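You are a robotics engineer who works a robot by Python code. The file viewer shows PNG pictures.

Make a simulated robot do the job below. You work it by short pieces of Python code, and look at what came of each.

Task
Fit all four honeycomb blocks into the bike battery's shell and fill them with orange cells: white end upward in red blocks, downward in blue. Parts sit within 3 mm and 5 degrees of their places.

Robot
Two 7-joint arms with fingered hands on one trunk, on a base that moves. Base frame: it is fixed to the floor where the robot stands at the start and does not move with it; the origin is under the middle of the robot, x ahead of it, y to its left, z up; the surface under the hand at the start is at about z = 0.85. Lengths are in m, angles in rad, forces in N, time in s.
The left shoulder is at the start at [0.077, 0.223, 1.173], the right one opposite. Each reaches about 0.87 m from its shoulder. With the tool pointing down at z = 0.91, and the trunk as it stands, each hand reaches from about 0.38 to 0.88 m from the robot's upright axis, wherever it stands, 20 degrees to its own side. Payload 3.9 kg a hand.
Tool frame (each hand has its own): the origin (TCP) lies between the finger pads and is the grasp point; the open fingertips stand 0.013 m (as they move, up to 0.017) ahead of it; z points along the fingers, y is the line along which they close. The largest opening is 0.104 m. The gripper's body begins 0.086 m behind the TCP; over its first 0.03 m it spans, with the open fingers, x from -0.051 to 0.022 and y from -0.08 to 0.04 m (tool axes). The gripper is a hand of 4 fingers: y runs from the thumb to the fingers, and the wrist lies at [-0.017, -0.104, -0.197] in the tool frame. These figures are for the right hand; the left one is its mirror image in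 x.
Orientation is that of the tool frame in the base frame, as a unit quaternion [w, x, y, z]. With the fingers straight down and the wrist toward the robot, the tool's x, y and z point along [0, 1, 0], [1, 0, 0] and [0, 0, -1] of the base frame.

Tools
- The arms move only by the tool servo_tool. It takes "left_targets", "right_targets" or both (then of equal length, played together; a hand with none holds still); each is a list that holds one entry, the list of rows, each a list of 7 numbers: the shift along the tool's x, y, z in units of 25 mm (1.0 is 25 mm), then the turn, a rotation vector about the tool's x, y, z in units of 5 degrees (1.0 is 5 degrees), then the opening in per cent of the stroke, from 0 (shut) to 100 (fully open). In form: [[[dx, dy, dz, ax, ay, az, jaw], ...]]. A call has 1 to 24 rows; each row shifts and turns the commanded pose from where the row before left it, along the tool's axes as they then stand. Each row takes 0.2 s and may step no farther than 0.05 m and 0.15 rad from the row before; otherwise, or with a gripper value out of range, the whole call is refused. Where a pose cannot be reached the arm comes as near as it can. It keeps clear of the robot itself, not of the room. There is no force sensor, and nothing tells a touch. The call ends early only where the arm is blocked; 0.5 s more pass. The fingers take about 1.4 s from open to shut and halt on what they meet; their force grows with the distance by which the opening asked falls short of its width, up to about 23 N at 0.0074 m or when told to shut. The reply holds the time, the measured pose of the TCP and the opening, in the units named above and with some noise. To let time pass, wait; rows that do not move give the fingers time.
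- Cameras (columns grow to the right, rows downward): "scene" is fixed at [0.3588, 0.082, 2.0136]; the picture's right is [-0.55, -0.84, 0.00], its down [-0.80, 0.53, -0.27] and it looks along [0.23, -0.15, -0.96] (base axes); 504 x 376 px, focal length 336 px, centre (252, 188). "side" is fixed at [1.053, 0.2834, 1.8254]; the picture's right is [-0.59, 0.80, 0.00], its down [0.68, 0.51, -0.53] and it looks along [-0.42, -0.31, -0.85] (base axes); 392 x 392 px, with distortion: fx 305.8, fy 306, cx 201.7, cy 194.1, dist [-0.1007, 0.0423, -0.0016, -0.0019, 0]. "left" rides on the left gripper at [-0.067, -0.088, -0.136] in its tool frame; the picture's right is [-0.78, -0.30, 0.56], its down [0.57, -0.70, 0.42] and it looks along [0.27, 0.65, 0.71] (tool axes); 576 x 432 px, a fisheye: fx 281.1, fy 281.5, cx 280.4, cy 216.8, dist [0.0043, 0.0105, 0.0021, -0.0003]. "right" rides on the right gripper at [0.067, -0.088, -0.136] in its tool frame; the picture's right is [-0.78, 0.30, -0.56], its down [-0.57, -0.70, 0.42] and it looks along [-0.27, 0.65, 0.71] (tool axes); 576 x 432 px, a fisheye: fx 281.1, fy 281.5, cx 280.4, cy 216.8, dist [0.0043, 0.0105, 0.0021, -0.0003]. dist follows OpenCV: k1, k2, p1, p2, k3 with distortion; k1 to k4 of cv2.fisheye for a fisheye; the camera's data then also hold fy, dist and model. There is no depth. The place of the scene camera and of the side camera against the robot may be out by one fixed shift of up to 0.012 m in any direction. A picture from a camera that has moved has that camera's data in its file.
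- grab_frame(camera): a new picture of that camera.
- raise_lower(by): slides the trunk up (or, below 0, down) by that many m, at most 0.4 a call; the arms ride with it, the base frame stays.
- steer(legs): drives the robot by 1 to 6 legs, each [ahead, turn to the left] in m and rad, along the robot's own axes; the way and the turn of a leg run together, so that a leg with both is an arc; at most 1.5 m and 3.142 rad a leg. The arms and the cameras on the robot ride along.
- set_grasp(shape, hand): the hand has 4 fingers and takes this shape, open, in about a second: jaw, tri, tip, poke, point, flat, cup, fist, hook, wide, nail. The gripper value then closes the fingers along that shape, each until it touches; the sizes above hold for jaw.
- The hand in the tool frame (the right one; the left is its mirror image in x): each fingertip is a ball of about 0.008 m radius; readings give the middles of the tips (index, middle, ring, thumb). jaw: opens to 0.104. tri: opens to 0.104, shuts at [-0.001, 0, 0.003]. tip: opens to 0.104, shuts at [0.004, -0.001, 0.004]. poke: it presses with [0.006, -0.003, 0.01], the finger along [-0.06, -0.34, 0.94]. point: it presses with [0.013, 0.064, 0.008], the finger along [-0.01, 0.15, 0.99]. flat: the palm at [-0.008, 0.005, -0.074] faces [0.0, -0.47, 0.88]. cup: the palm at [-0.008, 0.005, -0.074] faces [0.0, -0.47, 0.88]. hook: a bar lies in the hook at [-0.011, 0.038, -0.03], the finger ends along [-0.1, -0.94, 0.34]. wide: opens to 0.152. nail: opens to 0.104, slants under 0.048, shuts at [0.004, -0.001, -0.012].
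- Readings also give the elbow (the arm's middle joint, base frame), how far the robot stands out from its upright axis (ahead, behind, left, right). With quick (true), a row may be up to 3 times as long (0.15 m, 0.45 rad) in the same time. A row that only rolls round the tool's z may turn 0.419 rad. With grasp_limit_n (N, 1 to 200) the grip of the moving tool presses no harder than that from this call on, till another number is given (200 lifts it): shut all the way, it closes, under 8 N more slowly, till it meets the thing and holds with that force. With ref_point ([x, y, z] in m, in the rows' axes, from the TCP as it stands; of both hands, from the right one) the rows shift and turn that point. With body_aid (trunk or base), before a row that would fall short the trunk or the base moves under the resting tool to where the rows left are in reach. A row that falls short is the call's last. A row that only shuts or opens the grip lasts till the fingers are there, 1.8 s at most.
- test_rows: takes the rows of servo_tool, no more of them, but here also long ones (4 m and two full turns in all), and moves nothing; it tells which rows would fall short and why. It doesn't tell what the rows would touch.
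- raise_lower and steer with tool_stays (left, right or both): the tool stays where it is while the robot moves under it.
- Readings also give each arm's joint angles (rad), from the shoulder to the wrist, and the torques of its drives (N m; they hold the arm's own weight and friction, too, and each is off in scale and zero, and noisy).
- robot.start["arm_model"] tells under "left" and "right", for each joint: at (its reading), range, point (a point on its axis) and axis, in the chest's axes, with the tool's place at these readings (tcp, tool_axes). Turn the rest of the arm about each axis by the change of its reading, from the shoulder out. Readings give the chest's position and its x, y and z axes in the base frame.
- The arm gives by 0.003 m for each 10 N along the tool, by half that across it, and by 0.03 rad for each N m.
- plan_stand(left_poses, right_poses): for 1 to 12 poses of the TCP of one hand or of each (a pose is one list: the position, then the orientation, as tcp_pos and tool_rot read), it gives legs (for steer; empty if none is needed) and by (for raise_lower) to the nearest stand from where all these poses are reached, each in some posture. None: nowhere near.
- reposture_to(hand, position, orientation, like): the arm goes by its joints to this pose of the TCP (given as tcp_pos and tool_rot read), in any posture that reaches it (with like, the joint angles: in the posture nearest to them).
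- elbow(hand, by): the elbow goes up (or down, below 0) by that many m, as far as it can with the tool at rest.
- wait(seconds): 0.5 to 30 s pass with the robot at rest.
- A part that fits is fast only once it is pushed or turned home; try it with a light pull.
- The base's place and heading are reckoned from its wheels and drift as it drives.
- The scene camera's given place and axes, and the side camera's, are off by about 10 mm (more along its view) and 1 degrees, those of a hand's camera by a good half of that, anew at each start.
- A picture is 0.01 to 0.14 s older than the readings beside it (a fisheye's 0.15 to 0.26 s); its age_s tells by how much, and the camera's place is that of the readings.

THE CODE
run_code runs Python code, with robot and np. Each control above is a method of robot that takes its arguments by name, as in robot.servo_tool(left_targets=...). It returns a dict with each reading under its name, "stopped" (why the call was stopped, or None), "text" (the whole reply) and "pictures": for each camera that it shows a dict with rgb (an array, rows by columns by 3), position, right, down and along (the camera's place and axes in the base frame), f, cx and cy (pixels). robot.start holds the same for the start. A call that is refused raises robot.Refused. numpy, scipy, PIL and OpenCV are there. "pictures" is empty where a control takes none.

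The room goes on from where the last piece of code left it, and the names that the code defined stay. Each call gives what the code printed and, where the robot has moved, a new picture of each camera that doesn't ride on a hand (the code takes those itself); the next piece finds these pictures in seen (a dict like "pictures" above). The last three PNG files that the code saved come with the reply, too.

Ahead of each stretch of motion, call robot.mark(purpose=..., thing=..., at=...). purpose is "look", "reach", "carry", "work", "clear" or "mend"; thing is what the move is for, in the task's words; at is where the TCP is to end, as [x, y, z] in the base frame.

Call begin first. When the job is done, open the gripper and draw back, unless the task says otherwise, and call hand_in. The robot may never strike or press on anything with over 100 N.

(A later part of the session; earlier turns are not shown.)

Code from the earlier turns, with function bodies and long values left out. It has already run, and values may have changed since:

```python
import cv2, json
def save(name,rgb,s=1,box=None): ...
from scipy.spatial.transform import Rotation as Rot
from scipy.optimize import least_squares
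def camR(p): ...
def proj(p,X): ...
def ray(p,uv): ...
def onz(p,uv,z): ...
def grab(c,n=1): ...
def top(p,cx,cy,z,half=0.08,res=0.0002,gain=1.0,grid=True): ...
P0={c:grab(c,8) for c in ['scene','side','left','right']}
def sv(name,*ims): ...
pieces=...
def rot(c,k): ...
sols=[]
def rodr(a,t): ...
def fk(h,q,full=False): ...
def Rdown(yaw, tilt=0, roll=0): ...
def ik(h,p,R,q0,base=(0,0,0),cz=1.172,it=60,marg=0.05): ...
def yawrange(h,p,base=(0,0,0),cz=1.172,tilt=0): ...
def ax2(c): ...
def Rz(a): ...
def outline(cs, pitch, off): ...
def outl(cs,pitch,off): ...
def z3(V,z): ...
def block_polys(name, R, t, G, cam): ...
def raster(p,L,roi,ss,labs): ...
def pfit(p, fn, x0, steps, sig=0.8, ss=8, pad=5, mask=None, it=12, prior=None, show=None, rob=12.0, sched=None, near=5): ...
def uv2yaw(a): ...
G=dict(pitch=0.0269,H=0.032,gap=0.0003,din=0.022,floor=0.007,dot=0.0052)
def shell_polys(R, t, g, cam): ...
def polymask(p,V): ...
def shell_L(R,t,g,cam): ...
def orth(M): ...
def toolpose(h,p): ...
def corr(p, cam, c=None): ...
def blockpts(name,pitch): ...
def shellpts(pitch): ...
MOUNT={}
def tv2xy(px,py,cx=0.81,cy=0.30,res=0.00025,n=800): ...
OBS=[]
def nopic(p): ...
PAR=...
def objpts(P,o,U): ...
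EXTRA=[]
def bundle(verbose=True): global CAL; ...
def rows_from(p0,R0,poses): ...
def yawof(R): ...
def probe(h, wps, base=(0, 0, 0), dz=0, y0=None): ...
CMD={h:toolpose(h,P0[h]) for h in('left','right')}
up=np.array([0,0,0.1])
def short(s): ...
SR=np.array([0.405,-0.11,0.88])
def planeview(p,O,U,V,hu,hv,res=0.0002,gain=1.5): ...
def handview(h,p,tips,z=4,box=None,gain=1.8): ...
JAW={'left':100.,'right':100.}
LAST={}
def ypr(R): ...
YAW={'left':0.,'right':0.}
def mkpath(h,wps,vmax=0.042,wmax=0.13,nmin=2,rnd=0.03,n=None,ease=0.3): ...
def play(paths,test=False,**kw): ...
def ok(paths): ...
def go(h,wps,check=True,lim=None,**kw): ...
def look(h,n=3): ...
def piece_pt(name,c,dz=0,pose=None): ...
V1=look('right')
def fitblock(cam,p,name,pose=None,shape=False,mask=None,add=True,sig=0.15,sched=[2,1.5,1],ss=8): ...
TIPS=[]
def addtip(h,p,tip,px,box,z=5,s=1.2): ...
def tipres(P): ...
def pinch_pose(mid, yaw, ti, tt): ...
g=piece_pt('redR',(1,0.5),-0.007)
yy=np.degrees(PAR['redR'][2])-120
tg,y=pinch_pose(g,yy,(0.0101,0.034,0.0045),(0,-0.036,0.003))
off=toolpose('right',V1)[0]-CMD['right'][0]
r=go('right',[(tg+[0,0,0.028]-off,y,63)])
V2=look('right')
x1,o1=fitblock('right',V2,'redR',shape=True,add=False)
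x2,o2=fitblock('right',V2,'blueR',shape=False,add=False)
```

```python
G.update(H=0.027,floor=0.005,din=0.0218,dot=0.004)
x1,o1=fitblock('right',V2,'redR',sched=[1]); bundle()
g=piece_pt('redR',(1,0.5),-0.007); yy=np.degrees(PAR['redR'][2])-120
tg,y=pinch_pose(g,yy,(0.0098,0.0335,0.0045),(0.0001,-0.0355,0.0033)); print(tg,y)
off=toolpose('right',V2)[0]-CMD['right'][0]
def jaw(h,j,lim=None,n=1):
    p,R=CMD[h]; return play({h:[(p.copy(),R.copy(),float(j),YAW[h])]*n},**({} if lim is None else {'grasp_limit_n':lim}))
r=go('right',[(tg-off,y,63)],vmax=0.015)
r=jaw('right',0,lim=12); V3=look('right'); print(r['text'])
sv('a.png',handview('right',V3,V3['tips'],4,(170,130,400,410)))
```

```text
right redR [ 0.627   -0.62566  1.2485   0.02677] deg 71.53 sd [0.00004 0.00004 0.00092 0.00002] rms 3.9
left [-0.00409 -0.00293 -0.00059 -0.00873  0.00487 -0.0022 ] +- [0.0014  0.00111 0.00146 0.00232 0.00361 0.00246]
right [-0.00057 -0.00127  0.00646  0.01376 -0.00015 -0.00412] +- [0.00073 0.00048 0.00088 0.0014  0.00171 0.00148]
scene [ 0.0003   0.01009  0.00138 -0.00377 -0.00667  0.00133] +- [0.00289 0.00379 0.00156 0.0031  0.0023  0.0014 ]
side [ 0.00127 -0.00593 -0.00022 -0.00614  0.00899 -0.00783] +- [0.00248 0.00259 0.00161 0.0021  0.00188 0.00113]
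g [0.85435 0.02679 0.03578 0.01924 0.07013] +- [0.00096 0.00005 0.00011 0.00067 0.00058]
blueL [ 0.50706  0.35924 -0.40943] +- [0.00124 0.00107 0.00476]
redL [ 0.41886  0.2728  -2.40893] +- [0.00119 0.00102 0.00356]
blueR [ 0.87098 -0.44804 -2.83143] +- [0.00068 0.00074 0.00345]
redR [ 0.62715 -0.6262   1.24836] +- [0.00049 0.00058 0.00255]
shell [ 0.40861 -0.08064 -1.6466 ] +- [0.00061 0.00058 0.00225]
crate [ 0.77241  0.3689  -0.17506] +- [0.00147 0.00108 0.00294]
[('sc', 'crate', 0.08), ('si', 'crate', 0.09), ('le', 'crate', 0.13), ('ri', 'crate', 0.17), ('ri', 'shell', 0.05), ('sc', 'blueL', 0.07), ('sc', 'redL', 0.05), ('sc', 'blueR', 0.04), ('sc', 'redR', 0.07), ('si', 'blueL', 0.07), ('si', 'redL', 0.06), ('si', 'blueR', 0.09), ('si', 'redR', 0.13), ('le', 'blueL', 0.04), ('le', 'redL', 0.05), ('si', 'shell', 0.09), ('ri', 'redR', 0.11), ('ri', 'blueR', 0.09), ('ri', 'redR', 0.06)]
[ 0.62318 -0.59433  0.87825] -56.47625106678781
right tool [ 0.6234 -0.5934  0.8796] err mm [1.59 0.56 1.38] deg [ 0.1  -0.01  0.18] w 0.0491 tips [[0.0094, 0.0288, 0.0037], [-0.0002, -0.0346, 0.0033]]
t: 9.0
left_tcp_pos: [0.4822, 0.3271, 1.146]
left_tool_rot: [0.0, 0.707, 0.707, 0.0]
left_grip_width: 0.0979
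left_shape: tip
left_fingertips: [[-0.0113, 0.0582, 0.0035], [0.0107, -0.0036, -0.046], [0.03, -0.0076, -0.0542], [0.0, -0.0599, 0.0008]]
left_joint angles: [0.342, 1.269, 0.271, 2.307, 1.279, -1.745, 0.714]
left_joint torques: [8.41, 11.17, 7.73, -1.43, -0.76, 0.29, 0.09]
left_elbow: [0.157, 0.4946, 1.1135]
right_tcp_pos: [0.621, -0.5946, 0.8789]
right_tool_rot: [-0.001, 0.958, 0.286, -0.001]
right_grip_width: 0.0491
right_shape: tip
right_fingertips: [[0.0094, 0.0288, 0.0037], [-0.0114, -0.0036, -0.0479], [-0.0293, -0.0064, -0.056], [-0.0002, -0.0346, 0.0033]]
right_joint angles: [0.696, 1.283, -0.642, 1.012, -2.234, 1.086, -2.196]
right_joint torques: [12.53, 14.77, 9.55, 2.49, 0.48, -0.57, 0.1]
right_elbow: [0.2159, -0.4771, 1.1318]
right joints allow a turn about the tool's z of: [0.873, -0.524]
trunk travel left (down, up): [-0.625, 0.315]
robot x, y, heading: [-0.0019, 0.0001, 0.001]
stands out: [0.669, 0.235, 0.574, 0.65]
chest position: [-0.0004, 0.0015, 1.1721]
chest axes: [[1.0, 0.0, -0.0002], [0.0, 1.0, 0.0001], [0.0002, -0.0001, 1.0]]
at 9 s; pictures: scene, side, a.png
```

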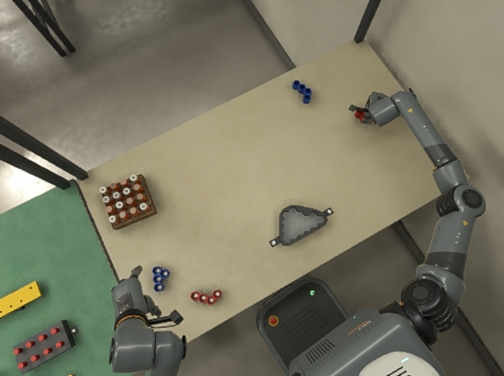

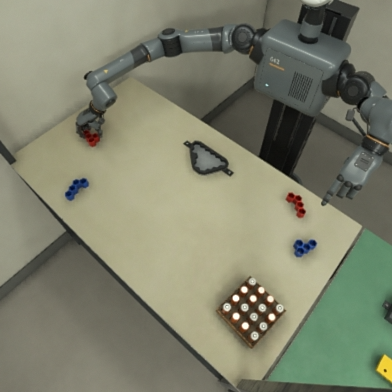

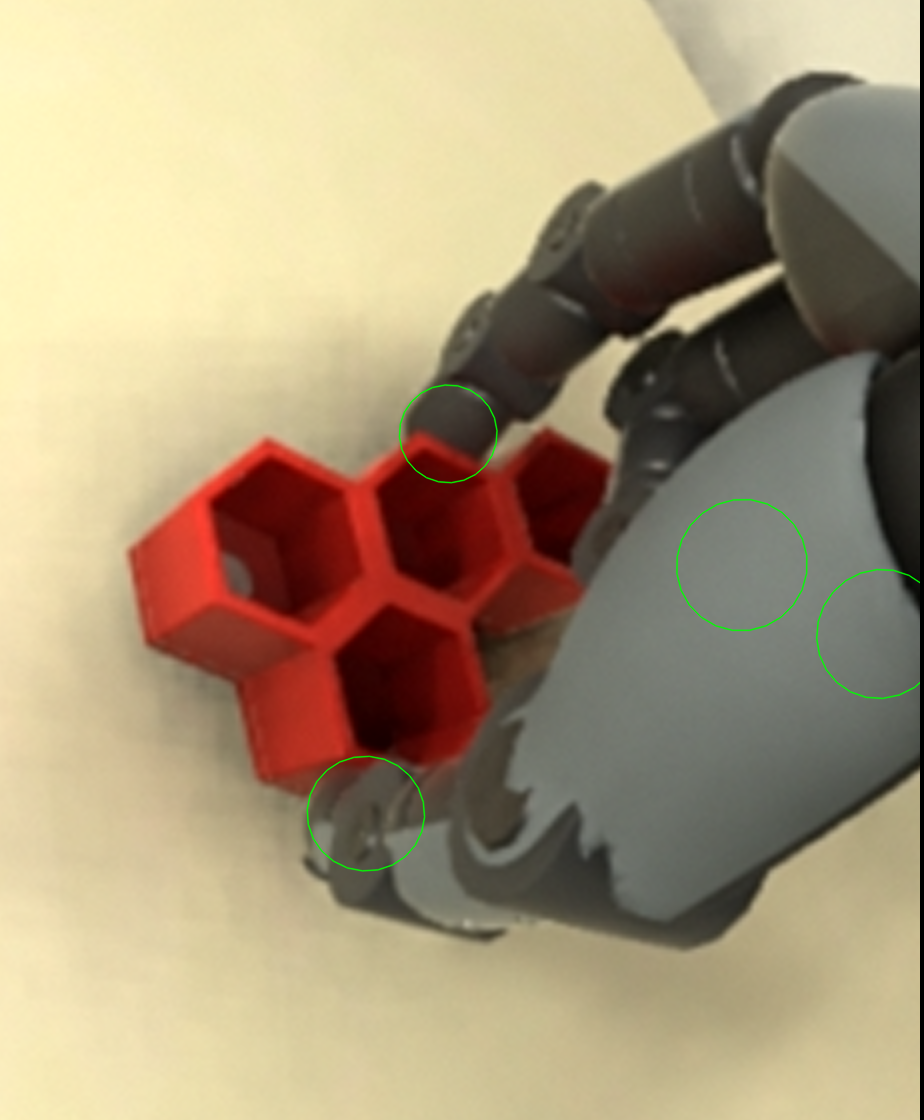

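```python
src5=r'''
def sat_mask(p,L,q,grow=3):
    # leave out grey things (the hand) that lie over where the coloured part should be
    I=np.asarray(p['rgb'],np.float32); mx=I.max(-1); mn=I.min(-1); grey=((mx-mn)<0.42*mx+2)
    H,W=mx.shape; m=np.zeros((H,W),np.uint8)
    for V,l in L:
        for v in (V[:1] if isinstance(V,list) else [V]): cv2.fillPoly(m,[np.round(proj(q,v)).astype(np.int32)],1)
    m=cv2.erode(m,np.ones((5,5),np.uint8)); o=cv2.morphologyEx((grey&(m>0)).astype(np.uint8),cv2.MORPH_OPEN,np.ones((3,3),np.uint8))
    return 1-cv2.dilate(o,cv2.getStructuringElement(cv2.MORPH_ELLIPSE,(2*grow+5,2*grow+5))).astype(np.float32)
def fitheld(h,p,name,T,sched=[2,1.5,1],prior=[.005]*3+[.08]*3,mask=None):
    # T=(t,R): block in the tool frame; returns the fitted one
    q=corr(p,h); t,R=toolpose(h,p); G['pitch']=PAR['g'][1]; c=np.r_[ax2(pieces[name]).mean(0)*G['pitch'],-0.005]
    def pose(x,T):
        Rb=Rot.from_rotvec(x[3:]).as_matrix()@T[1]; return T[0]+T[1]@c+x[:3]-Rb@c,Rb
    for rep in range(2):
        def fn(x):
            tb,Rb=pose(x,T); return q,block_polys(name,R@Rb,t+R@tb,G,q['position'])
        m=sat_mask(p,fn(np.zeros(6))[1],q)
        if mask is not None: m=m*mask
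        x,sd,rms,ov=pfit(q,fn,np.zeros(6),[2.5e-4]*3+[0.008]*3,sched=sched if rep==0 else None,it=12,mask=m,prior=prior)
        T=pose(x,T)
    tw,Rw=t+R@T[0],R@T[1]
    print(name,'in hand',T[0],'world',tw,'yaw',np.degrees(np.arctan2(Rw[1,0],Rw[0,0])).round(2),'z axis(deg)',np.degrees(Rw[:2,2]).round(2),'sd',sd,'rms',round(float(rms),1))
    return T,ov
def tablepose(name): return piece_pt(name,(0,0)),Rz(PAR[name][2])
def inhand(h,p,W):
    t,R=toolpose(h,p); return R.T@(W[0]-t),R.T@W[1]
SOL=sols[0]
def socket(c,z=0.): x=PAR['shell']; return Rz(x[2])@np.r_[ax2(c)*PAR['g'][1],0]+[x[0],x[1],z]
def goal(name,ztop): k,q=SOL[name]; return socket(q[0],ztop),Rz(PAR['shell'][2]+np.radians(60*k))
def tool_for(T,W,ynear):
    R=W[1]@T[1].T; t=W[0]-R@T[0]; y,e=ypr(R); y+=360*np.round((ynear-y)/360); return t,y,e
'''
exec(src5)
print(tablepose('redR'))
TH,ov=fitheld('right',V3,'redR',inhand('right',V3,tablepose('redR'))); sv('a.png',ov)
print(tool_for(TH,goal('redR',0.93),-222))
```

```text
(array([ 0.62715, -0.6262 ,  0.88135]), array([[ 0.31688, -0.94847,  0.     ],
       [ 0.94847,  0.31688,  0.     ],
       [ 0.     ,  0.     ,  1.     ]]))
redR in hand [-0.01416  0.02699 -0.00117] world [ 0.62646 -0.62376  0.88075] yaw 72.61 z axis(deg) [0.16 0.4 ] sd [0.00004 0.00006 0.0001  0.00182 0.00225 0.00118] rms 4.2
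(array([ 0.41839, -0.10952,  0.92908]), np.float64(-223.60434362957204), array([0.00612, 0.00602, 0.00002]))
at 9 s; pictures: a.png
```

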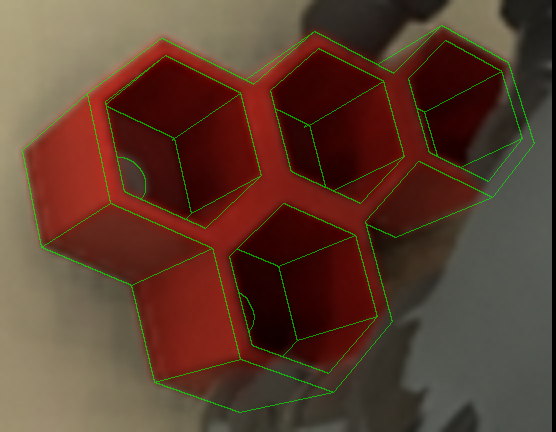

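```python
t,y,e=tool_for(TH,goal('redR',0.922),-222); p0=CMD['right'][0]; y0=YAW['right']
robot.mark(purpose='carry',thing='red honeycomb block into the shell',at=[float(t[0]),float(t[1]),0.885])
r=go('right',[(p0+[0,0,0.07],y0-3,0),(t+[0,0,0.04],y+4,0),(t,y,0)],rnd=0.04)
print(r['text']); V4=look('right'); save('a.png',np.clip(V4['rgb']*1.4,0,255),2)
```

```text
t: 15.4
left_tcp_pos: [0.482, 0.3274, 1.146]
left_tool_rot: [0.0, 0.707, 0.707, 0.0]
left_grip_width: 0.0979
left_shape: tip
left_fingertips: [[-0.0113, 0.0582, 0.0035], [0.0107, -0.0036, -0.046], [0.03, -0.0076, -0.0542], [0.0, -0.0599, 0.0008]]
left_joint angles: [0.353, 1.272, 0.269, 2.304, 1.286, -1.751, 0.714]
left_joint torques: [8.18, 11.41, 7.77, -1.39, -0.76, 0.3, 0.1]
left_elbow: [0.158, 0.4918, 1.1126]
right_tcp_pos: [0.4199, -0.1082, 0.9219]
right_tool_rot: [0.001, -0.395, 0.919, 0.001]
right_grip_width: 0.0469
right_shape: tip
right_fingertips: [[0.0094, 0.0288, 0.0037], [-0.0117, -0.0013, -0.057], [-0.0301, -0.0039, -0.0643], [-0.0002, -0.0346, 0.0033]]
right_joint angles: [1.356, 1.175, -1.573, 1.738, -0.848, 1.272, 1.351]
right_joint torques: [12.9, 5.99, 10.32, 0.49, 1.45, 0.15, 0.09]
right_elbow: [0.2955, -0.4244, 1.2023]
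right joints allow a turn about the tool's z of: [1.396, -4.538]
trunk travel left (down, up): [-0.625, 0.315]
robot x, y, heading: [-0.0019, 0.0001, 0.001]
stands out: [0.586, 0.235, 0.574, 0.502]
chest position: [-0.0, 0.0004, 1.1691]
chest axes: [[1.0, 0.0, 0.0], [0.0, 1.0, -0.0002], [0.0, 0.0002, 1.0]]
right tool [ 0.4186 -0.1109  0.9218] err mm [ 0.21 -1.35  0.69] deg [ 0.01 -0.01 -0.13] w 0.0469 tips [[0.0094, 0.0288, 0.0037], [-0.0002, -0.0346, 0.0033]]
at 15 s; pictures: scene, side, a.png
```

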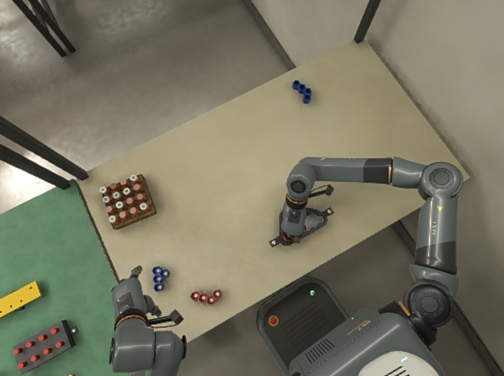

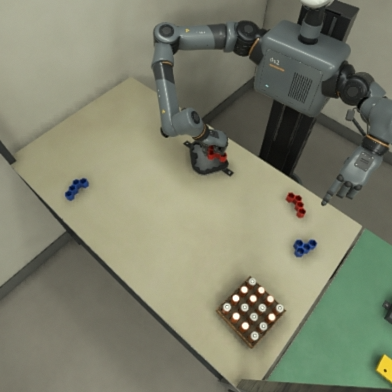

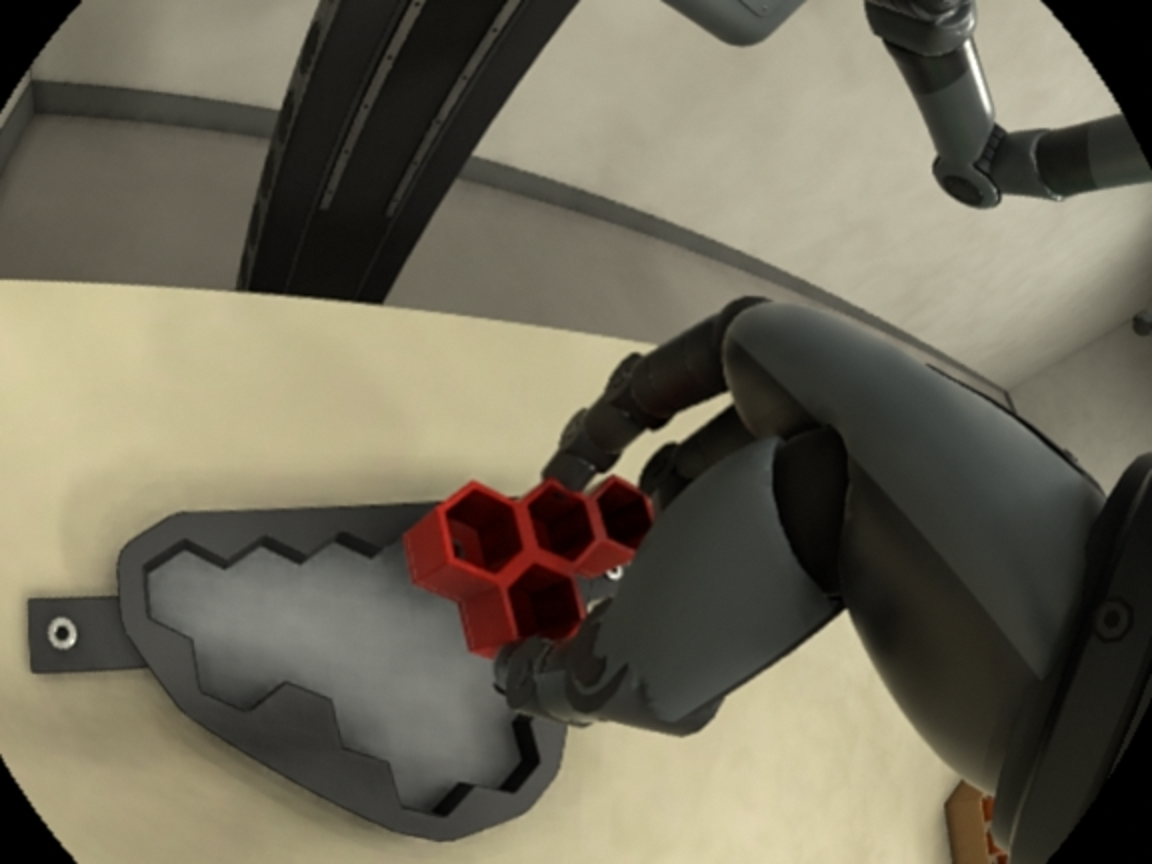

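```python
def pmask(polys,scale=2.):
    m=np.ones((432,576),np.uint8)
    for P_ in polys: cv2.fillPoly(m,[np.round(np.array(P_)/scale).astype(np.int32)],0)
    return m.astype(np.float32)
HANDR=[(1152,440),(1090,480),(930,350),(760,285),(700,315),(620,345),(560,420),(535,470),(545,490),(600,490),(640,480),(650,520),(625,575),(595,600),(575,635),(510,635),(485,670),(500,710),(580,735),(700,745),(840,620),(990,800),(1000,864),(1152,864)]
HM={'right':pmask([HANDR]),'left':pmask([[(1152-30-x,y) for x,y in HANDR]+[(0,864),(0,440)]])}
def colmask(p,grow=4):
    I=cv2.GaussianBlur(np.asarray(p['rgb'],np.float32),(0,0),0.7); mx=I.max(-1); mn=I.min(-1)
    return 1-cv2.dilate(((mx-mn)>0.45*mx+3).astype(np.uint8),cv2.getStructuringElement(cv2.MORPH_ELLIPSE,(2*grow+1,2*grow+1))).astype(np.float32)
SH=dict(off=0.0005,depth=0.012)
def fitshell(cam,p,mask=None,free=True,add=False,sched=[2,1.5,1],key='shell',sig=0.15):
    q=corr(p,cam); z=PAR['g'][0]+PAR['g'][3]; x0=list(PAR[key])+[PAR['g'][1],SH['off'],SH['depth']]
    for rep in range(2):
        Vo=shell_polys(Rz(x0[2]),np.array([x0[0],x0[1],z]),dict(pitch=x0[3],off=x0[4]-0.001,depth=x0[5]),q['position'])[1]
        m=polymask(q,Vo)*colmask(p)*(HM[cam] if cam in HM else 1)*(1 if mask is None else mask)
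        fn=lambda x:(q,shell_L(Rz(x[2]),np.array([x[0],x[1],z]),dict(pitch=x[3],off=x[4],depth=x[5]),q['position']))
        x0,sd,rms,ov=pfit(q,fn,x0,[3e-4,3e-4,0.004,1e-4,3e-4,6e-4],mask=m,sched=sched if rep==0 else None,it=12,pad=1,rob=6,prior=[1,1,1,1]+([1,1] if free else [1e-6,1e-6]))
    print(cam,'shell',x0,'deg',np.degrees(x0[2]).round(2),'sd',sd,round(float(rms),1))
    if add: OBS.append((cam,nopic(p),key,shellpts(1.),proj(q,shellpts(x0[3])@Rz(x0[2]).T+[x0[0],x0[1],z]),sig))
    return x0,ov
TH,o1=fitheld('right',V4,'redR',TH); x,o2=fitshell('right',V4); print(PAR['shell'],PAR['g'])
sv('a.png',o1,o2); save('b.png',np.clip(V4['rgb']*1.7,0,255),7,(50,240,200,380)); save('c.png',np.clip(V4['rgb']*1.9,0,255),9,(190,225,340,345))
```

```text
redR in hand [-0.01407  0.0266  -0.00147] world [ 0.40897 -0.08236  0.92323] yaw -93.98 z axis(deg) [ 0.48 -0.06] sd [0.00006 0.00009 0.00014 0.00191 0.00166 0.0011 ] rms 4.7
right shell [ 0.40787 -0.08107 -1.6463   0.02673  0.00005  0.01449] deg -94.33 sd [0.00005 0.00007 0.00053 0.00002 0.00003 0.0001 ] 2.9
[ 0.40861 -0.08064 -1.6466 ] [0.85435 0.02679 0.03578 0.01924 0.07013]
at 15 s; pictures: a.png, b.png, c.png
```

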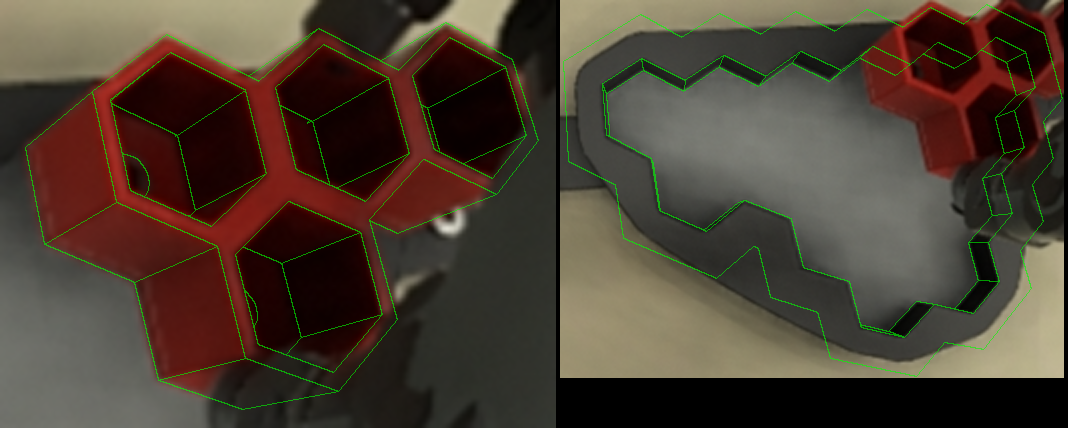

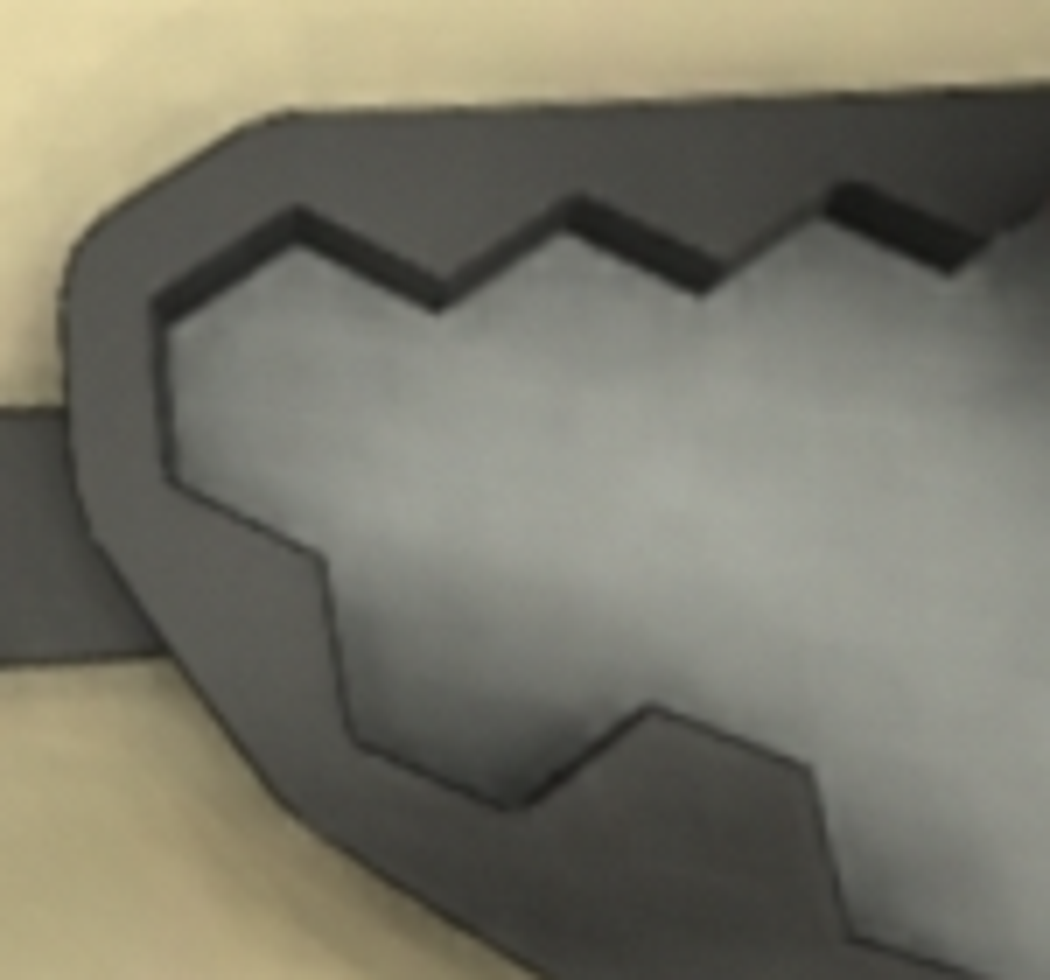

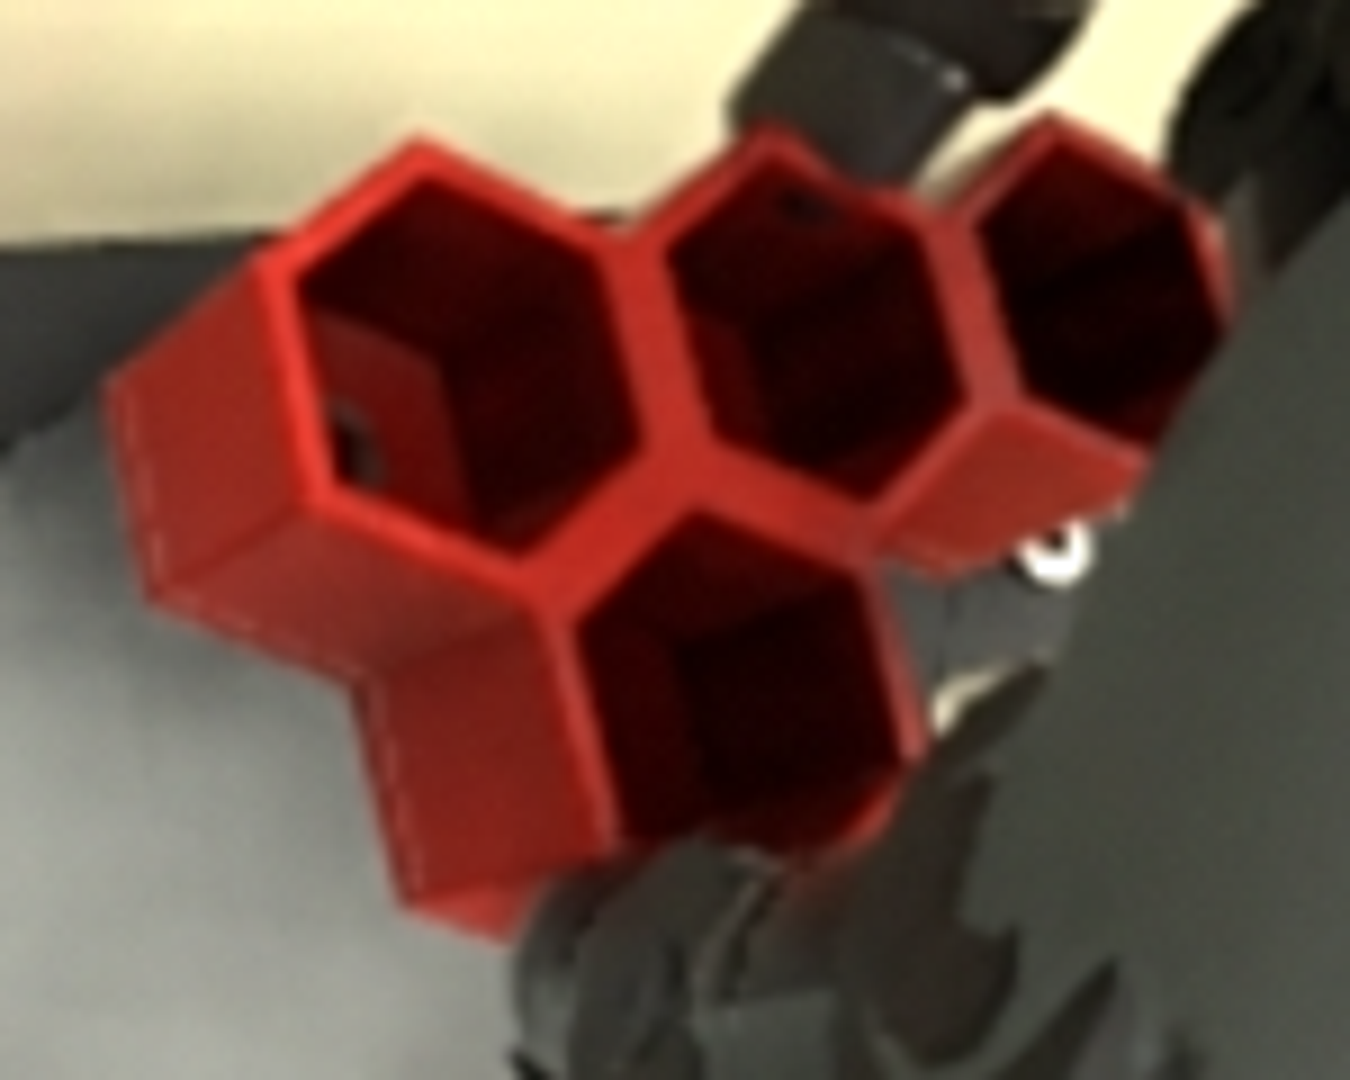

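```python
SH.update(off=0.00005,depth=0.0145)
x,_=fitshell('right',V4,free=False,add=True,sched=None); bundle()
def relerr(h,p,name,T,shell=None,ztop=None):
    # where the held block is against its place, from one picture
    t,R=toolpose(h,p); tw,Rw=t+R@T[0],R@T[1]; g0,gR=goal(name,0); U=blockpts(name,PAR['g'][1])-[0,0,G['H']]
    B=U@Rw.T+tw; Gp=U@gR.T+g0; d=(B-Gp)[:,:2]@Rz(PAR['shell'][2])[:2,:2]
    print('bottom offsets (u,v) mm',(d*1000).round(2).tolist(),'bottom over rim mm',((B[:,2]-PAR['g'][0]-PAR['g'][3])*1000).round(1))
TH,o1=fitheld('right',V4,'redR',TH,sched=None); relerr('right',V4,'redR',TH)
ZR=PAR['g'][0]+PAR['g'][3]
def aim(h,p,T,W):
    # command that brings the held block to W, keeping the present tracking offset
    t,y,e=tool_for(T,W,YAW[h]); ta,Ra=toolpose(h,p); Rt=Rdown(y)@Rot.from_rotvec(e).as_matrix()
    Rc=Rt@Ra.T@CMD[h][1]; yc,ec=ypr(Rc); yc+=360*np.round((YAW[h]-yc)/360)
    return t-(ta-CMD[h][0]),yc,ec
W=goal('redR',ZR+0.004+G['H']); t,y,e=aim('right',V4,TH,W); print(t,y,e,CMD['right'][0])
r=go('right',[(t,y,0,e)],vmax=0.012); V5=look('right'); print(r['right_tcp_pos'])
TH,o1=fitheld('right',V5,'redR',TH,sched=[1]); x,o2=fitshell('right',V5,free=False,sched=[1]); relerr('right',V5,'redR',TH); sv('a.png',o1,o2)
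```

```text
right shell [ 0.40788 -0.08108 -1.64638  0.02673  0.00005  0.0145 ] deg -94.33 sd [0.00005 0.00003 0.00052 0.00001 0.      0.     ] 2.9
left [-0.00416 -0.00295 -0.00069 -0.00889  0.00503 -0.00197] +- [0.00136 0.00109 0.00112 0.00225 0.00296 0.00235]
right [-0.00029 -0.00106  0.0062   0.01336 -0.00073 -0.00386] +- [0.00052 0.0004  0.00064 0.00095 0.00113 0.0013 ]
scene [ 0.00037  0.01035  0.00138 -0.00371 -0.00667  0.00151] +- [0.00282 0.00376 0.00129 0.00308 0.00221 0.00123]
side [ 0.00117 -0.00579 -0.00012 -0.00588  0.00921 -0.00777] +- [0.0023  0.00258 0.00133 0.00206 0.00185 0.00094]
g [0.85443 0.02681 0.03578 0.01887 0.07006] +- [0.00084 0.00005 0.00011 0.00034 0.00051]
blueL [ 0.50692  0.35928 -0.40961] +- [0.00091 0.00073 0.00472]
redL [ 0.41873  0.27286 -2.40911] +- [0.00085 0.00071 0.00347]
blueR [ 0.87076 -0.44793 -2.83164] +- [0.00037 0.00042 0.00335]
redR [ 0.62677 -0.62611  1.24813] +- [0.00015 0.00017 0.00242]
shell [ 0.40821 -0.0808  -1.64663] +- [0.00013 0.00016 0.00159]
crate [ 0.77228  0.3689  -0.17528] +- [0.00115 0.00068 0.00287]
[('sc', 'crate', 0.08), ('si', 'crate', 0.09), ('le', 'crate', 0.14), ('ri', 'crate', 0.16), ('ri', 'shell', 0.04), ('sc', 'blueL', 0.07), ('sc', 'redL', 0.05), ('sc', 'blueR', 0.04), ('sc', 'redR', 0.07), ('si', 'blueL', 0.06), ('si', 'redL', 0.06), ('si', 'blueR', 0.1), ('si', 'redR', 0.14), ('le', 'blueL', 0.04), ('le', 'redL', 0.04), ('si', 'shell', 0.11), ('ri', 'redR', 0.11), ('ri', 'blueR', 0.09), ('ri', 'redR', 0.06), ('ri', 'shell', 0.01)]
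redR in hand [-0.01437  0.02637 -0.0015 ] world [ 0.40935 -0.0823   0.92326] yaw -94.0 z axis(deg) [ 0.54 -0.04] sd [0.00006 0.00008 0.00013 0.00182 0.00166 0.00113] rms 4.7
bottom offsets (u,v) mm [[1.4, 1.0], [1.4, 1.16], [1.4, 1.32], [1.26, 1.24]] bottom over rim mm [23.  23.  23.  22.7]
[ 0.41709 -0.10808  0.90222] -223.95098579293472 [ 0.00727 -0.00593 -0.00002] [ 0.41839 -0.10952  0.92108]
right tool [ 0.4186 -0.1105  0.9036] err mm [ 1.54 -2.46  1.41] deg [0.06 0.26 0.11] w 0.0469 tips [[0.0094, 0.0288, 0.0037], [-0.0002, -0.0346, 0.0033]]
[0.418, -0.1069, 0.9031]
redR in hand [-0.01443  0.02642 -0.00142] world [ 0.40967 -0.08179  0.90485] yaw -94.64 z axis(deg) [0.17 0.15] sd [0.00005 0.00007 0.00011 0.00205 0.00164 0.00104] rms 4.2
right shell [ 0.40939 -0.0825  -1.64808  0.02667  0.00005  0.0145 ] deg -94.43 sd [0.00005 0.00003 0.00048 0.00001 0.      0.     ] 3.0
bottom offsets (u,v) mm [[0.95, 1.46], [0.94, 1.32], [0.94, 1.18], [1.06, 1.25]] bottom over rim mm [4.6 4.6 4.7 4.6]
at 16 s; pictures: scene, side, a.png
```

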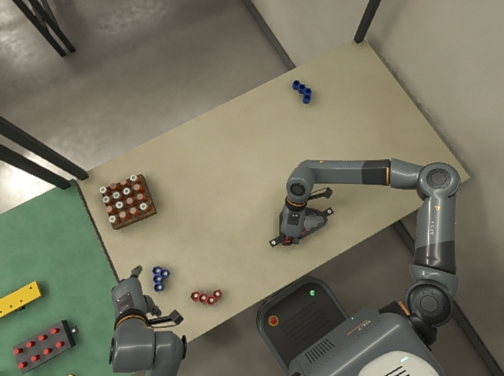

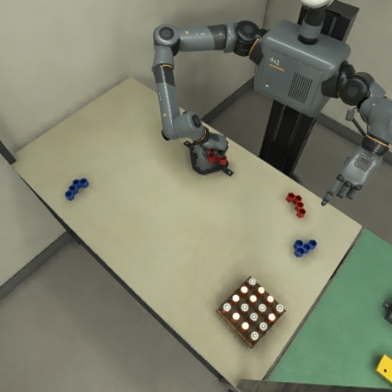

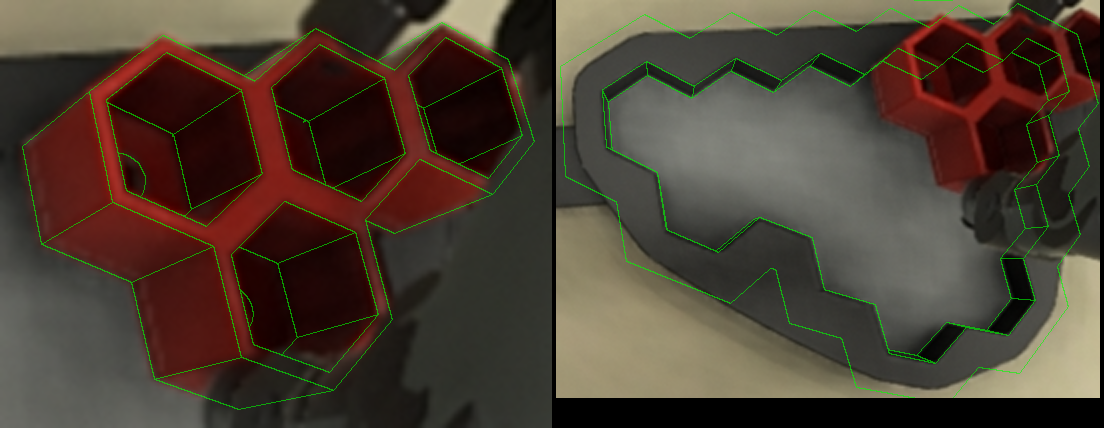

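```python
src6=r'''
def setpose(h,p,t,R):
    p['position']=t+R@MOUNT[h][0]; p['right'],p['down'],p['along']=(R@MOUNT[h][1]).T; p['tool']=(t.copy(),R.copy()); return p
VID=[10]
def look(h,n=3,quiet=False):
    p=grab(h,n); t,R=toolpose(h,p); p['meas']=(t,R); p['tips']=np.array(LAST.get(h+'_fingertips',np.zeros((4,3)))); VID[0]+=1; p['id']=VID[0]
    if not quiet: print(h,'cmd',CMD[h][0].round(4),'meas-cmd mm',((t-CMD[h][0])*1000).round(1),'read-cmd',((np.array(LAST[h+'_tcp_pos'])-CMD[h][0])*1000).round(1),'deg',np.degrees(Rot.from_matrix(CMD[h][1].T@R).as_rotvec()).round(2),'w',LAST.get(h+'_grip_width'),'tips',p['tips'][[0,3]].tolist())
    return setpose(h,p,*CMD[h])
def nudge(h,p,d):
    # the same picture with its tool pose shifted (world) and turned about the wrist
    t,R=p['tool']; q=dict(p); dR=Rot.from_rotvec(d[3:6]).as_matrix(); w=t+R@np.array([0,-0.05,-0.1])
    return setpose(h,q,w+dR@(t-w)+d[:3],dR@R)
VP={}
def bundle(verbose=True,fix=()):
    global CAL
    for o in OBS:
        if 'id' in o[1]: VP.setdefault(o[1]['id'],np.zeros(6))
    ALL={**{k:v for k,v in PAR.items() if k not in fix},**VP}; ks=list(ALL); sz=np.cumsum([0]+[len(ALL[k]) for k in ks])
    un=lambda v:{**PAR,**{k:v[sz[i]:sz[i+1]] for i,k in enumerate(ks)}}
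    def res(v,det=False):
        P=un(v); r=[]
        for c,p,o,U,uv,s in OBS:
            if 'id' in p: p=nudge(c,p,P[p['id']])
            r.append(((proj(corr(p,c,P[c]),objpts(P,o,U))-uv)/s).ravel())
        if det: return r
        for c in('left','right'): r.append(P[c]/([0.004]*3+[0.007]*3))
        for c in('scene','side'): r.append(P[c]/([0.01]*3+[0.012]*3))
        for k in VP: r.append(P[k]/([0.0005]*3+[0.0015]*3))
        r.append((P['g']-[0.85,0.027,0.036,0.016,0.074])/[0.01,0.001,0.001,0.005,0.005])
        for f in EXTRA: r.append(f(P))
        return np.concatenate(r)
    s=least_squares(res,np.concatenate([ALL[k] for k in ks]),x_scale=0.001,loss='soft_l1',f_scale=2,max_nfev=12); sd=un(np.sqrt(np.diag(np.linalg.pinv(s.jac.T@s.jac))))
    P=un(s.x)
    for k in PAR: PAR[k]=P[k]
    for k in VP: VP[k]=P[k]
    CAL={c:PAR[c] for c in('left','right','scene','side')}
    if verbose:
        for k in PAR:
            if k not in fix and k not in('scene','side'): print(k,PAR[k],'+-',sd[k])
        print({k:(v*1000).round(1).tolist() for k,v in VP.items()})
        print([(o[0][0:2],o[2],round(float(np.sqrt((r**2).mean())*o[5]),2)) for o,r in zip(OBS,res(s.x,True)) if 'id' in o[1]])
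def locate(h,p,mask=None,sched=[1.5,1],extra=None,key='shell'):
    # tool pose of this picture from the shell's known outline
    x=PAR[key]; z=PAR['g'][0]+PAR['g'][3]; g=dict(SH,pitch=PAR['g'][1]); Rs,ts=Rz(x[2]),np.array([x[0],x[1],z]); d=np.zeros(6)
    for rep in range(2):
        q=corr(nudge(h,p,d),h); Vo=shell_polys(Rs,ts,dict(g,off=g['off']-0.001),q['position'])[1]
        m=polymask(q,Vo)*colmask(p)*HM[h]*(1 if mask is None else mask)
        def fn(dd):
            q=corr(nudge(h,p,dd),h); return q,shell_L(Rs,ts,g,q['position'])
        d,sd,rms,ov=pfit(q,fn,d,[2.5e-4]*3+[0.002]*3,mask=m,sched=sched if rep==0 else None,it=10,pad=1,rob=6,prior=[0.002]*3+[0.001,0.001,0.003])
    print('locate mm',(d[:3]*1000).round(2),'deg',np.degrees(d[3:]).round(2),'sd',(sd[:3]*1000).round(2),round(float(rms),1))
    return nudge(h,p,d),ov
'''
exec(src6)
errs={1:(V1,[2.39,-0.52,2.63],[0.04,0.18,-0.02]),2:(V2,[1.33,-0.34,0],[-0.03,-0.01,0.03]),3:(V3,[1.59,0.56,1.38],[0.1,-0.01,0.18]),4:(V4,[0.21,-1.35,0.69],[0.01,-0.01,-0.13]),5:(V5,[1.54,-2.46,1.41],[0.06,0.26,0.11])}
for k,(V,e,a) in errs.items():
    old=V['position'].copy(); t,R=V['tool']; setpose('right',V,t-np.array(e)/1000,R@Rot.from_rotvec(np.radians(a)).as_matrix().T); V['id']=k
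    for o in OBS+TIPS:
        if o[0]=='right' and np.allclose(o[1]['position'],old,atol=1e-7): o[1].update(nopic(V))
for k,h in ((6,'left'),(7,'right')):
    P0[h]['tool']=toolpose(h,P0[h]); P0[h]['id']=k
    for o in OBS+TIPS:
        if o[0]==h and np.allclose(o[1]['position'],P0[h]['position'],atol=1e-7): o[1].update(nopic(P0[h]))
x,_=fitshell('right',V5,free=False,add=True,sched=[1]); bundle()
for V in (V4,V5):
    Vl,o2=locate('right',V); TH,o1=fitheld('right',Vl,'redR',TH,sched=[1]); relerr('right',Vl,'redR',TH)
```

```text
right shell [ 0.40804 -0.08105 -1.64496  0.02644  0.00005  0.0145 ] deg -94.25 sd [0.00004 0.00003 0.00045 0.00001 0.      0.     ] 3.0
left [-0.00414 -0.00282 -0.00067 -0.00895  0.00503 -0.00197] +- [0.0014  0.00118 0.00137 0.00329 0.00368 0.00295]
right [-0.00039 -0.00184  0.00528  0.01336 -0.00079 -0.00351] +- [0.00063 0.00055 0.00083 0.0018  0.00204 0.00199]
g [0.8539  0.02683 0.03572 0.01887 0.07038] +- [0.00109 0.00006 0.00012 0.00059 0.00081]
blueL [ 0.50681  0.35947 -0.40961] +- [0.00124 0.00122 0.00484]
redL [ 0.41854  0.27299 -2.40912] +- [0.00113 0.00111 0.00373]
blueR [ 0.86983 -0.4479  -2.83165] +- [0.00079 0.00083 0.00375]
redR [ 0.62632 -0.62593  1.24814] +- [0.00062 0.00068 0.00302]
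shell [ 0.40777 -0.08022 -1.64669] +- [0.00043 0.00048 0.00222]
crate [ 0.77223  0.36907 -0.17527] +- [0.0015  0.00123 0.00317]
{6: [-0.1, 0.0, -0.1, 0.0, 0.1, 0.0], 7: [-0.4, -0.1, -0.5, -0.1, 0.3, -0.2], 1: [1.6, -0.6, 1.3, -0.0, -0.7, -0.1], 2: [0.2, 0.2, -0.2, 0.0, -0.0, 0.0], 4: [0.4, -0.3, -0.4, -0.0, -0.1, 0.2], 5: [0.4, -0.4, 0.8, -0.1, -0.0, -0.1]}
[('le', 'crate', 0.12), ('ri', 'crate', 0.24), ('ri', 'shell', 0.06), ('le', 'blueL', 0.04), ('le', 'redL', 0.05), ('ri', 'redR', 0.11), ('ri', 'blueR', 0.21), ('ri', 'redR', 0.08), ('ri', 'shell', 0.13), ('ri', 'shell', 0.1)]
locate mm [ 0.12  0.03 -0.58] deg [-0.07 -0.1   0.11] sd [0.1  0.1  0.06] 2.9
redR in hand [-0.01365  0.02641 -0.00227] world [ 0.40886 -0.0816   0.92261] yaw -94.02 z axis(deg) [0.39 0.03] sd [0.00006 0.00008 0.00012 0.00193 0.00164 0.00112] rms 4.7
bottom offsets (u,v) mm [[1.32, 1.01], [1.32, 1.16], [1.32, 1.31], [1.19, 1.24]] bottom over rim mm [22.8 22.9 22.9 22.7]
locate mm [-0.56  0.17  0.92] deg [-0.28 -0.39 -0.1 ] sd [0.09 0.1  0.05] 2.9
redR in hand [-0.01372  0.0265  -0.00215] world [ 0.40775 -0.08004  0.90457] yaw -94.6 z axis(deg) [-0.37  0.2 ] sd [0.00006 0.00008 0.00013 0.00173 0.00165 0.00104] rms 4.2
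bottom offsets (u,v) mm [[-0.1, 0.15], [-0.1, 0.03], [-0.1, -0.09], [0.0, -0.03]] bottom over rim mm [4.8 4.9 5.  5.1]
at 16 s; pictures: none, as the robot has not moved
```

```python
V5b=look('right'); print(V5b['age_s'])
Vl,o2=locate('right',V5b); TH,o1=fitheld('right',Vl,'redR',TH,sched=[1]); relerr('right',Vl,'redR',TH)
```

```text
right cmd [ 0.4171 -0.1081  0.9022] meas-cmd mm [ 1.5 -2.5  1.4] read-cmd [0.9 1.2 0.9] deg [0.06 0.26 0.11] w 0.0469 tips [[0.0094, 0.0288, 0.0037], [-0.0002, -0.0346, 0.0033]]
0.176
locate mm [-0.42  0.33  0.98] deg [-0.35 -0.35 -0.09] sd [0.09 0.09 0.05] 2.9
redR in hand [-0.01372  0.0265  -0.00213] world [ 0.4078  -0.08001  0.90457] yaw -94.54 z axis(deg) [-0.23  0.31] sd [0.00006 0.00008 0.00012 0.00201 0.00223 0.00112] rms 4.2
bottom offsets (u,v) mm [[-0.07, 0.13], [-0.07, 0.04], [-0.07, -0.05], [0.01, -0.01]] bottom over rim mm [4.8 4.9 5.1 5.1]
at 16 s; pictures: none, as the robot has not moved
```

```python
def shift(h,d,j=None,**kw):
    p,R=CMD[h]; e=Rot.from_matrix(Rdown(YAW[h]).T@R).as_rotvec()
    return go(h,[(p+np.array(d),YAW[h],JAW[h] if j is None else j,e)],**kw)
r=shift('right',[0,0,-0.0185],vmax=0.005); V6=look('right'); print(r['right_joint torques'])
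Vl,o2=locate('right',V6); TH,o1=fitheld('right',Vl,'redR',TH,sched=[1],mask=None); relerr('right',Vl,'redR',TH)
sv('a.png',o1,cv2.resize(np.clip(V6['rgb'][200:400,120:380]*1.7,0,255).astype(np.uint8),None,fx=4,fy=4,interpolation=cv2.INTER_CUBIC))
```

```text
right cmd [ 0.4171 -0.1081  0.8837] meas-cmd mm [ 0.7 -1.9  5.3] read-cmd [-0.1  1.3  3.8] deg [-0.01  0.22  0.06] w 0.0462 tips [[0.0086, 0.0271, 0.0042], [-0.0007, -0.0353, 0.0033]]
[10.92, 4.39, 7.08, 1.38, 0.58, -0.4, 0.09]
locate mm [-1.17  0.97  5.01] deg [-0.21 -0.32 -0.03] sd [0.06 0.07 0.04] 3.0
redR in hand [-0.01156  0.02553 -0.00893] world [ 0.40603 -0.08137  0.89707] yaw -92.75 z axis(deg) [-4.69 -9.95] sd [0.00007 0.0001  0.00014 0.00262 0.00285 0.0014 ] rms 3.7
bottom offsets (u,v) mm [[-3.56, 0.2], [-4.0, 0.93], [-4.44, 1.67], [-4.56, 1.24]] bottom over rim mm [ -2.2  -7.  -11.7  -7.7]
at 18 s; pictures: scene, side, a.png
```

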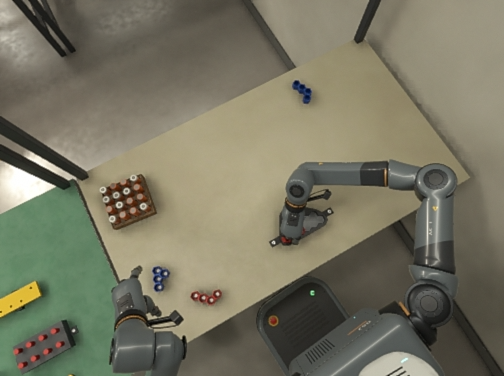

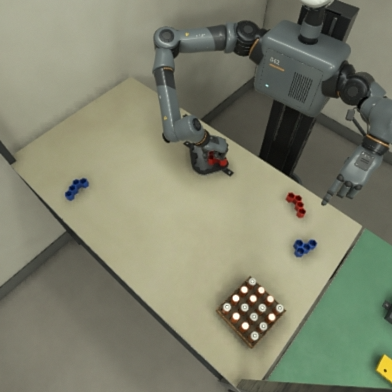

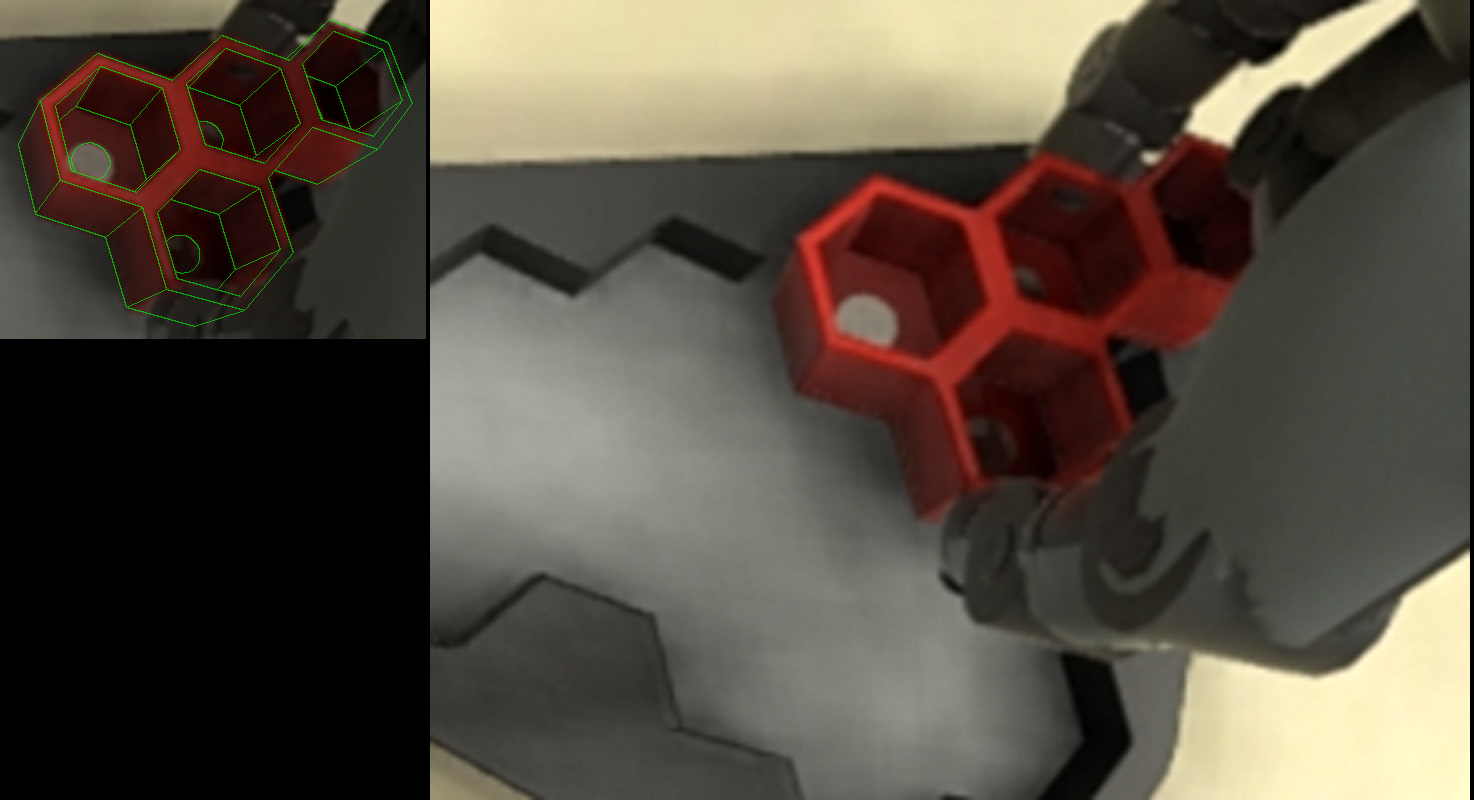

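```python
W=goal('redR',PAR['g'][0]+PAR['g'][3]+0.005+G['H']); t,y,e=tool_for(TH,W,YAW['right']); print(t,y,np.degrees(e))
robot.mark(purpose='mend',thing='red honeycomb block caught on the rim',at=[float(v) for v in t])
p0=CMD['right'][0]; e0=Rot.from_matrix(Rdown(YAW['right']).T@CMD['right'][1]).as_rotvec()
r=go('right',[(p0+[0.0005,-0.001,0.012],YAW['right'],0,e0),(t,y,0,e)],vmax=0.008,wmax=0.07,rnd=0.004)
V7=look('right')
Vl,o2=locate('right',V7); TH,o1=fitheld('right',Vl,'redR',TH,sched=[2,1]); relerr('right',Vl,'redR',TH); sv('a.png',o1,o2)
```

```text
[ 0.4171  -0.10769  0.89994] -224.7316662046386 [ 4.30699 10.09241  0.38049]
right cmd [ 0.4171 -0.1077  0.8999] meas-cmd mm [ 1.2 -1.7  0.5] read-cmd [ 0.6  1.1 -0.1] deg [0.02 0.08 0.22] w 0.046 tips [[0.0086, 0.0271, 0.0042], [-0.0007, -0.0353, 0.0033]]
locate mm [-1.24  0.2  -0.56] deg [-0.1  -0.24 -0.04] sd [0.09 0.1  0.06] 2.8
redR in hand [-0.01138  0.02519 -0.00962] world [ 0.40713 -0.08038  0.90466] yaw -94.51 z axis(deg) [-1.78  0.3 ] sd [0.00005 0.00007 0.00012 0.00251 0.00294 0.00161] rms 4.3
bottom offsets (u,v) mm [[0.29, 0.22], [0.29, 0.15], [0.29, 0.07], [0.35, 0.1]] bottom over rim mm [4.9 5.  5.1 5.7]
at 19 s; pictures: scene, side, a.png
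```

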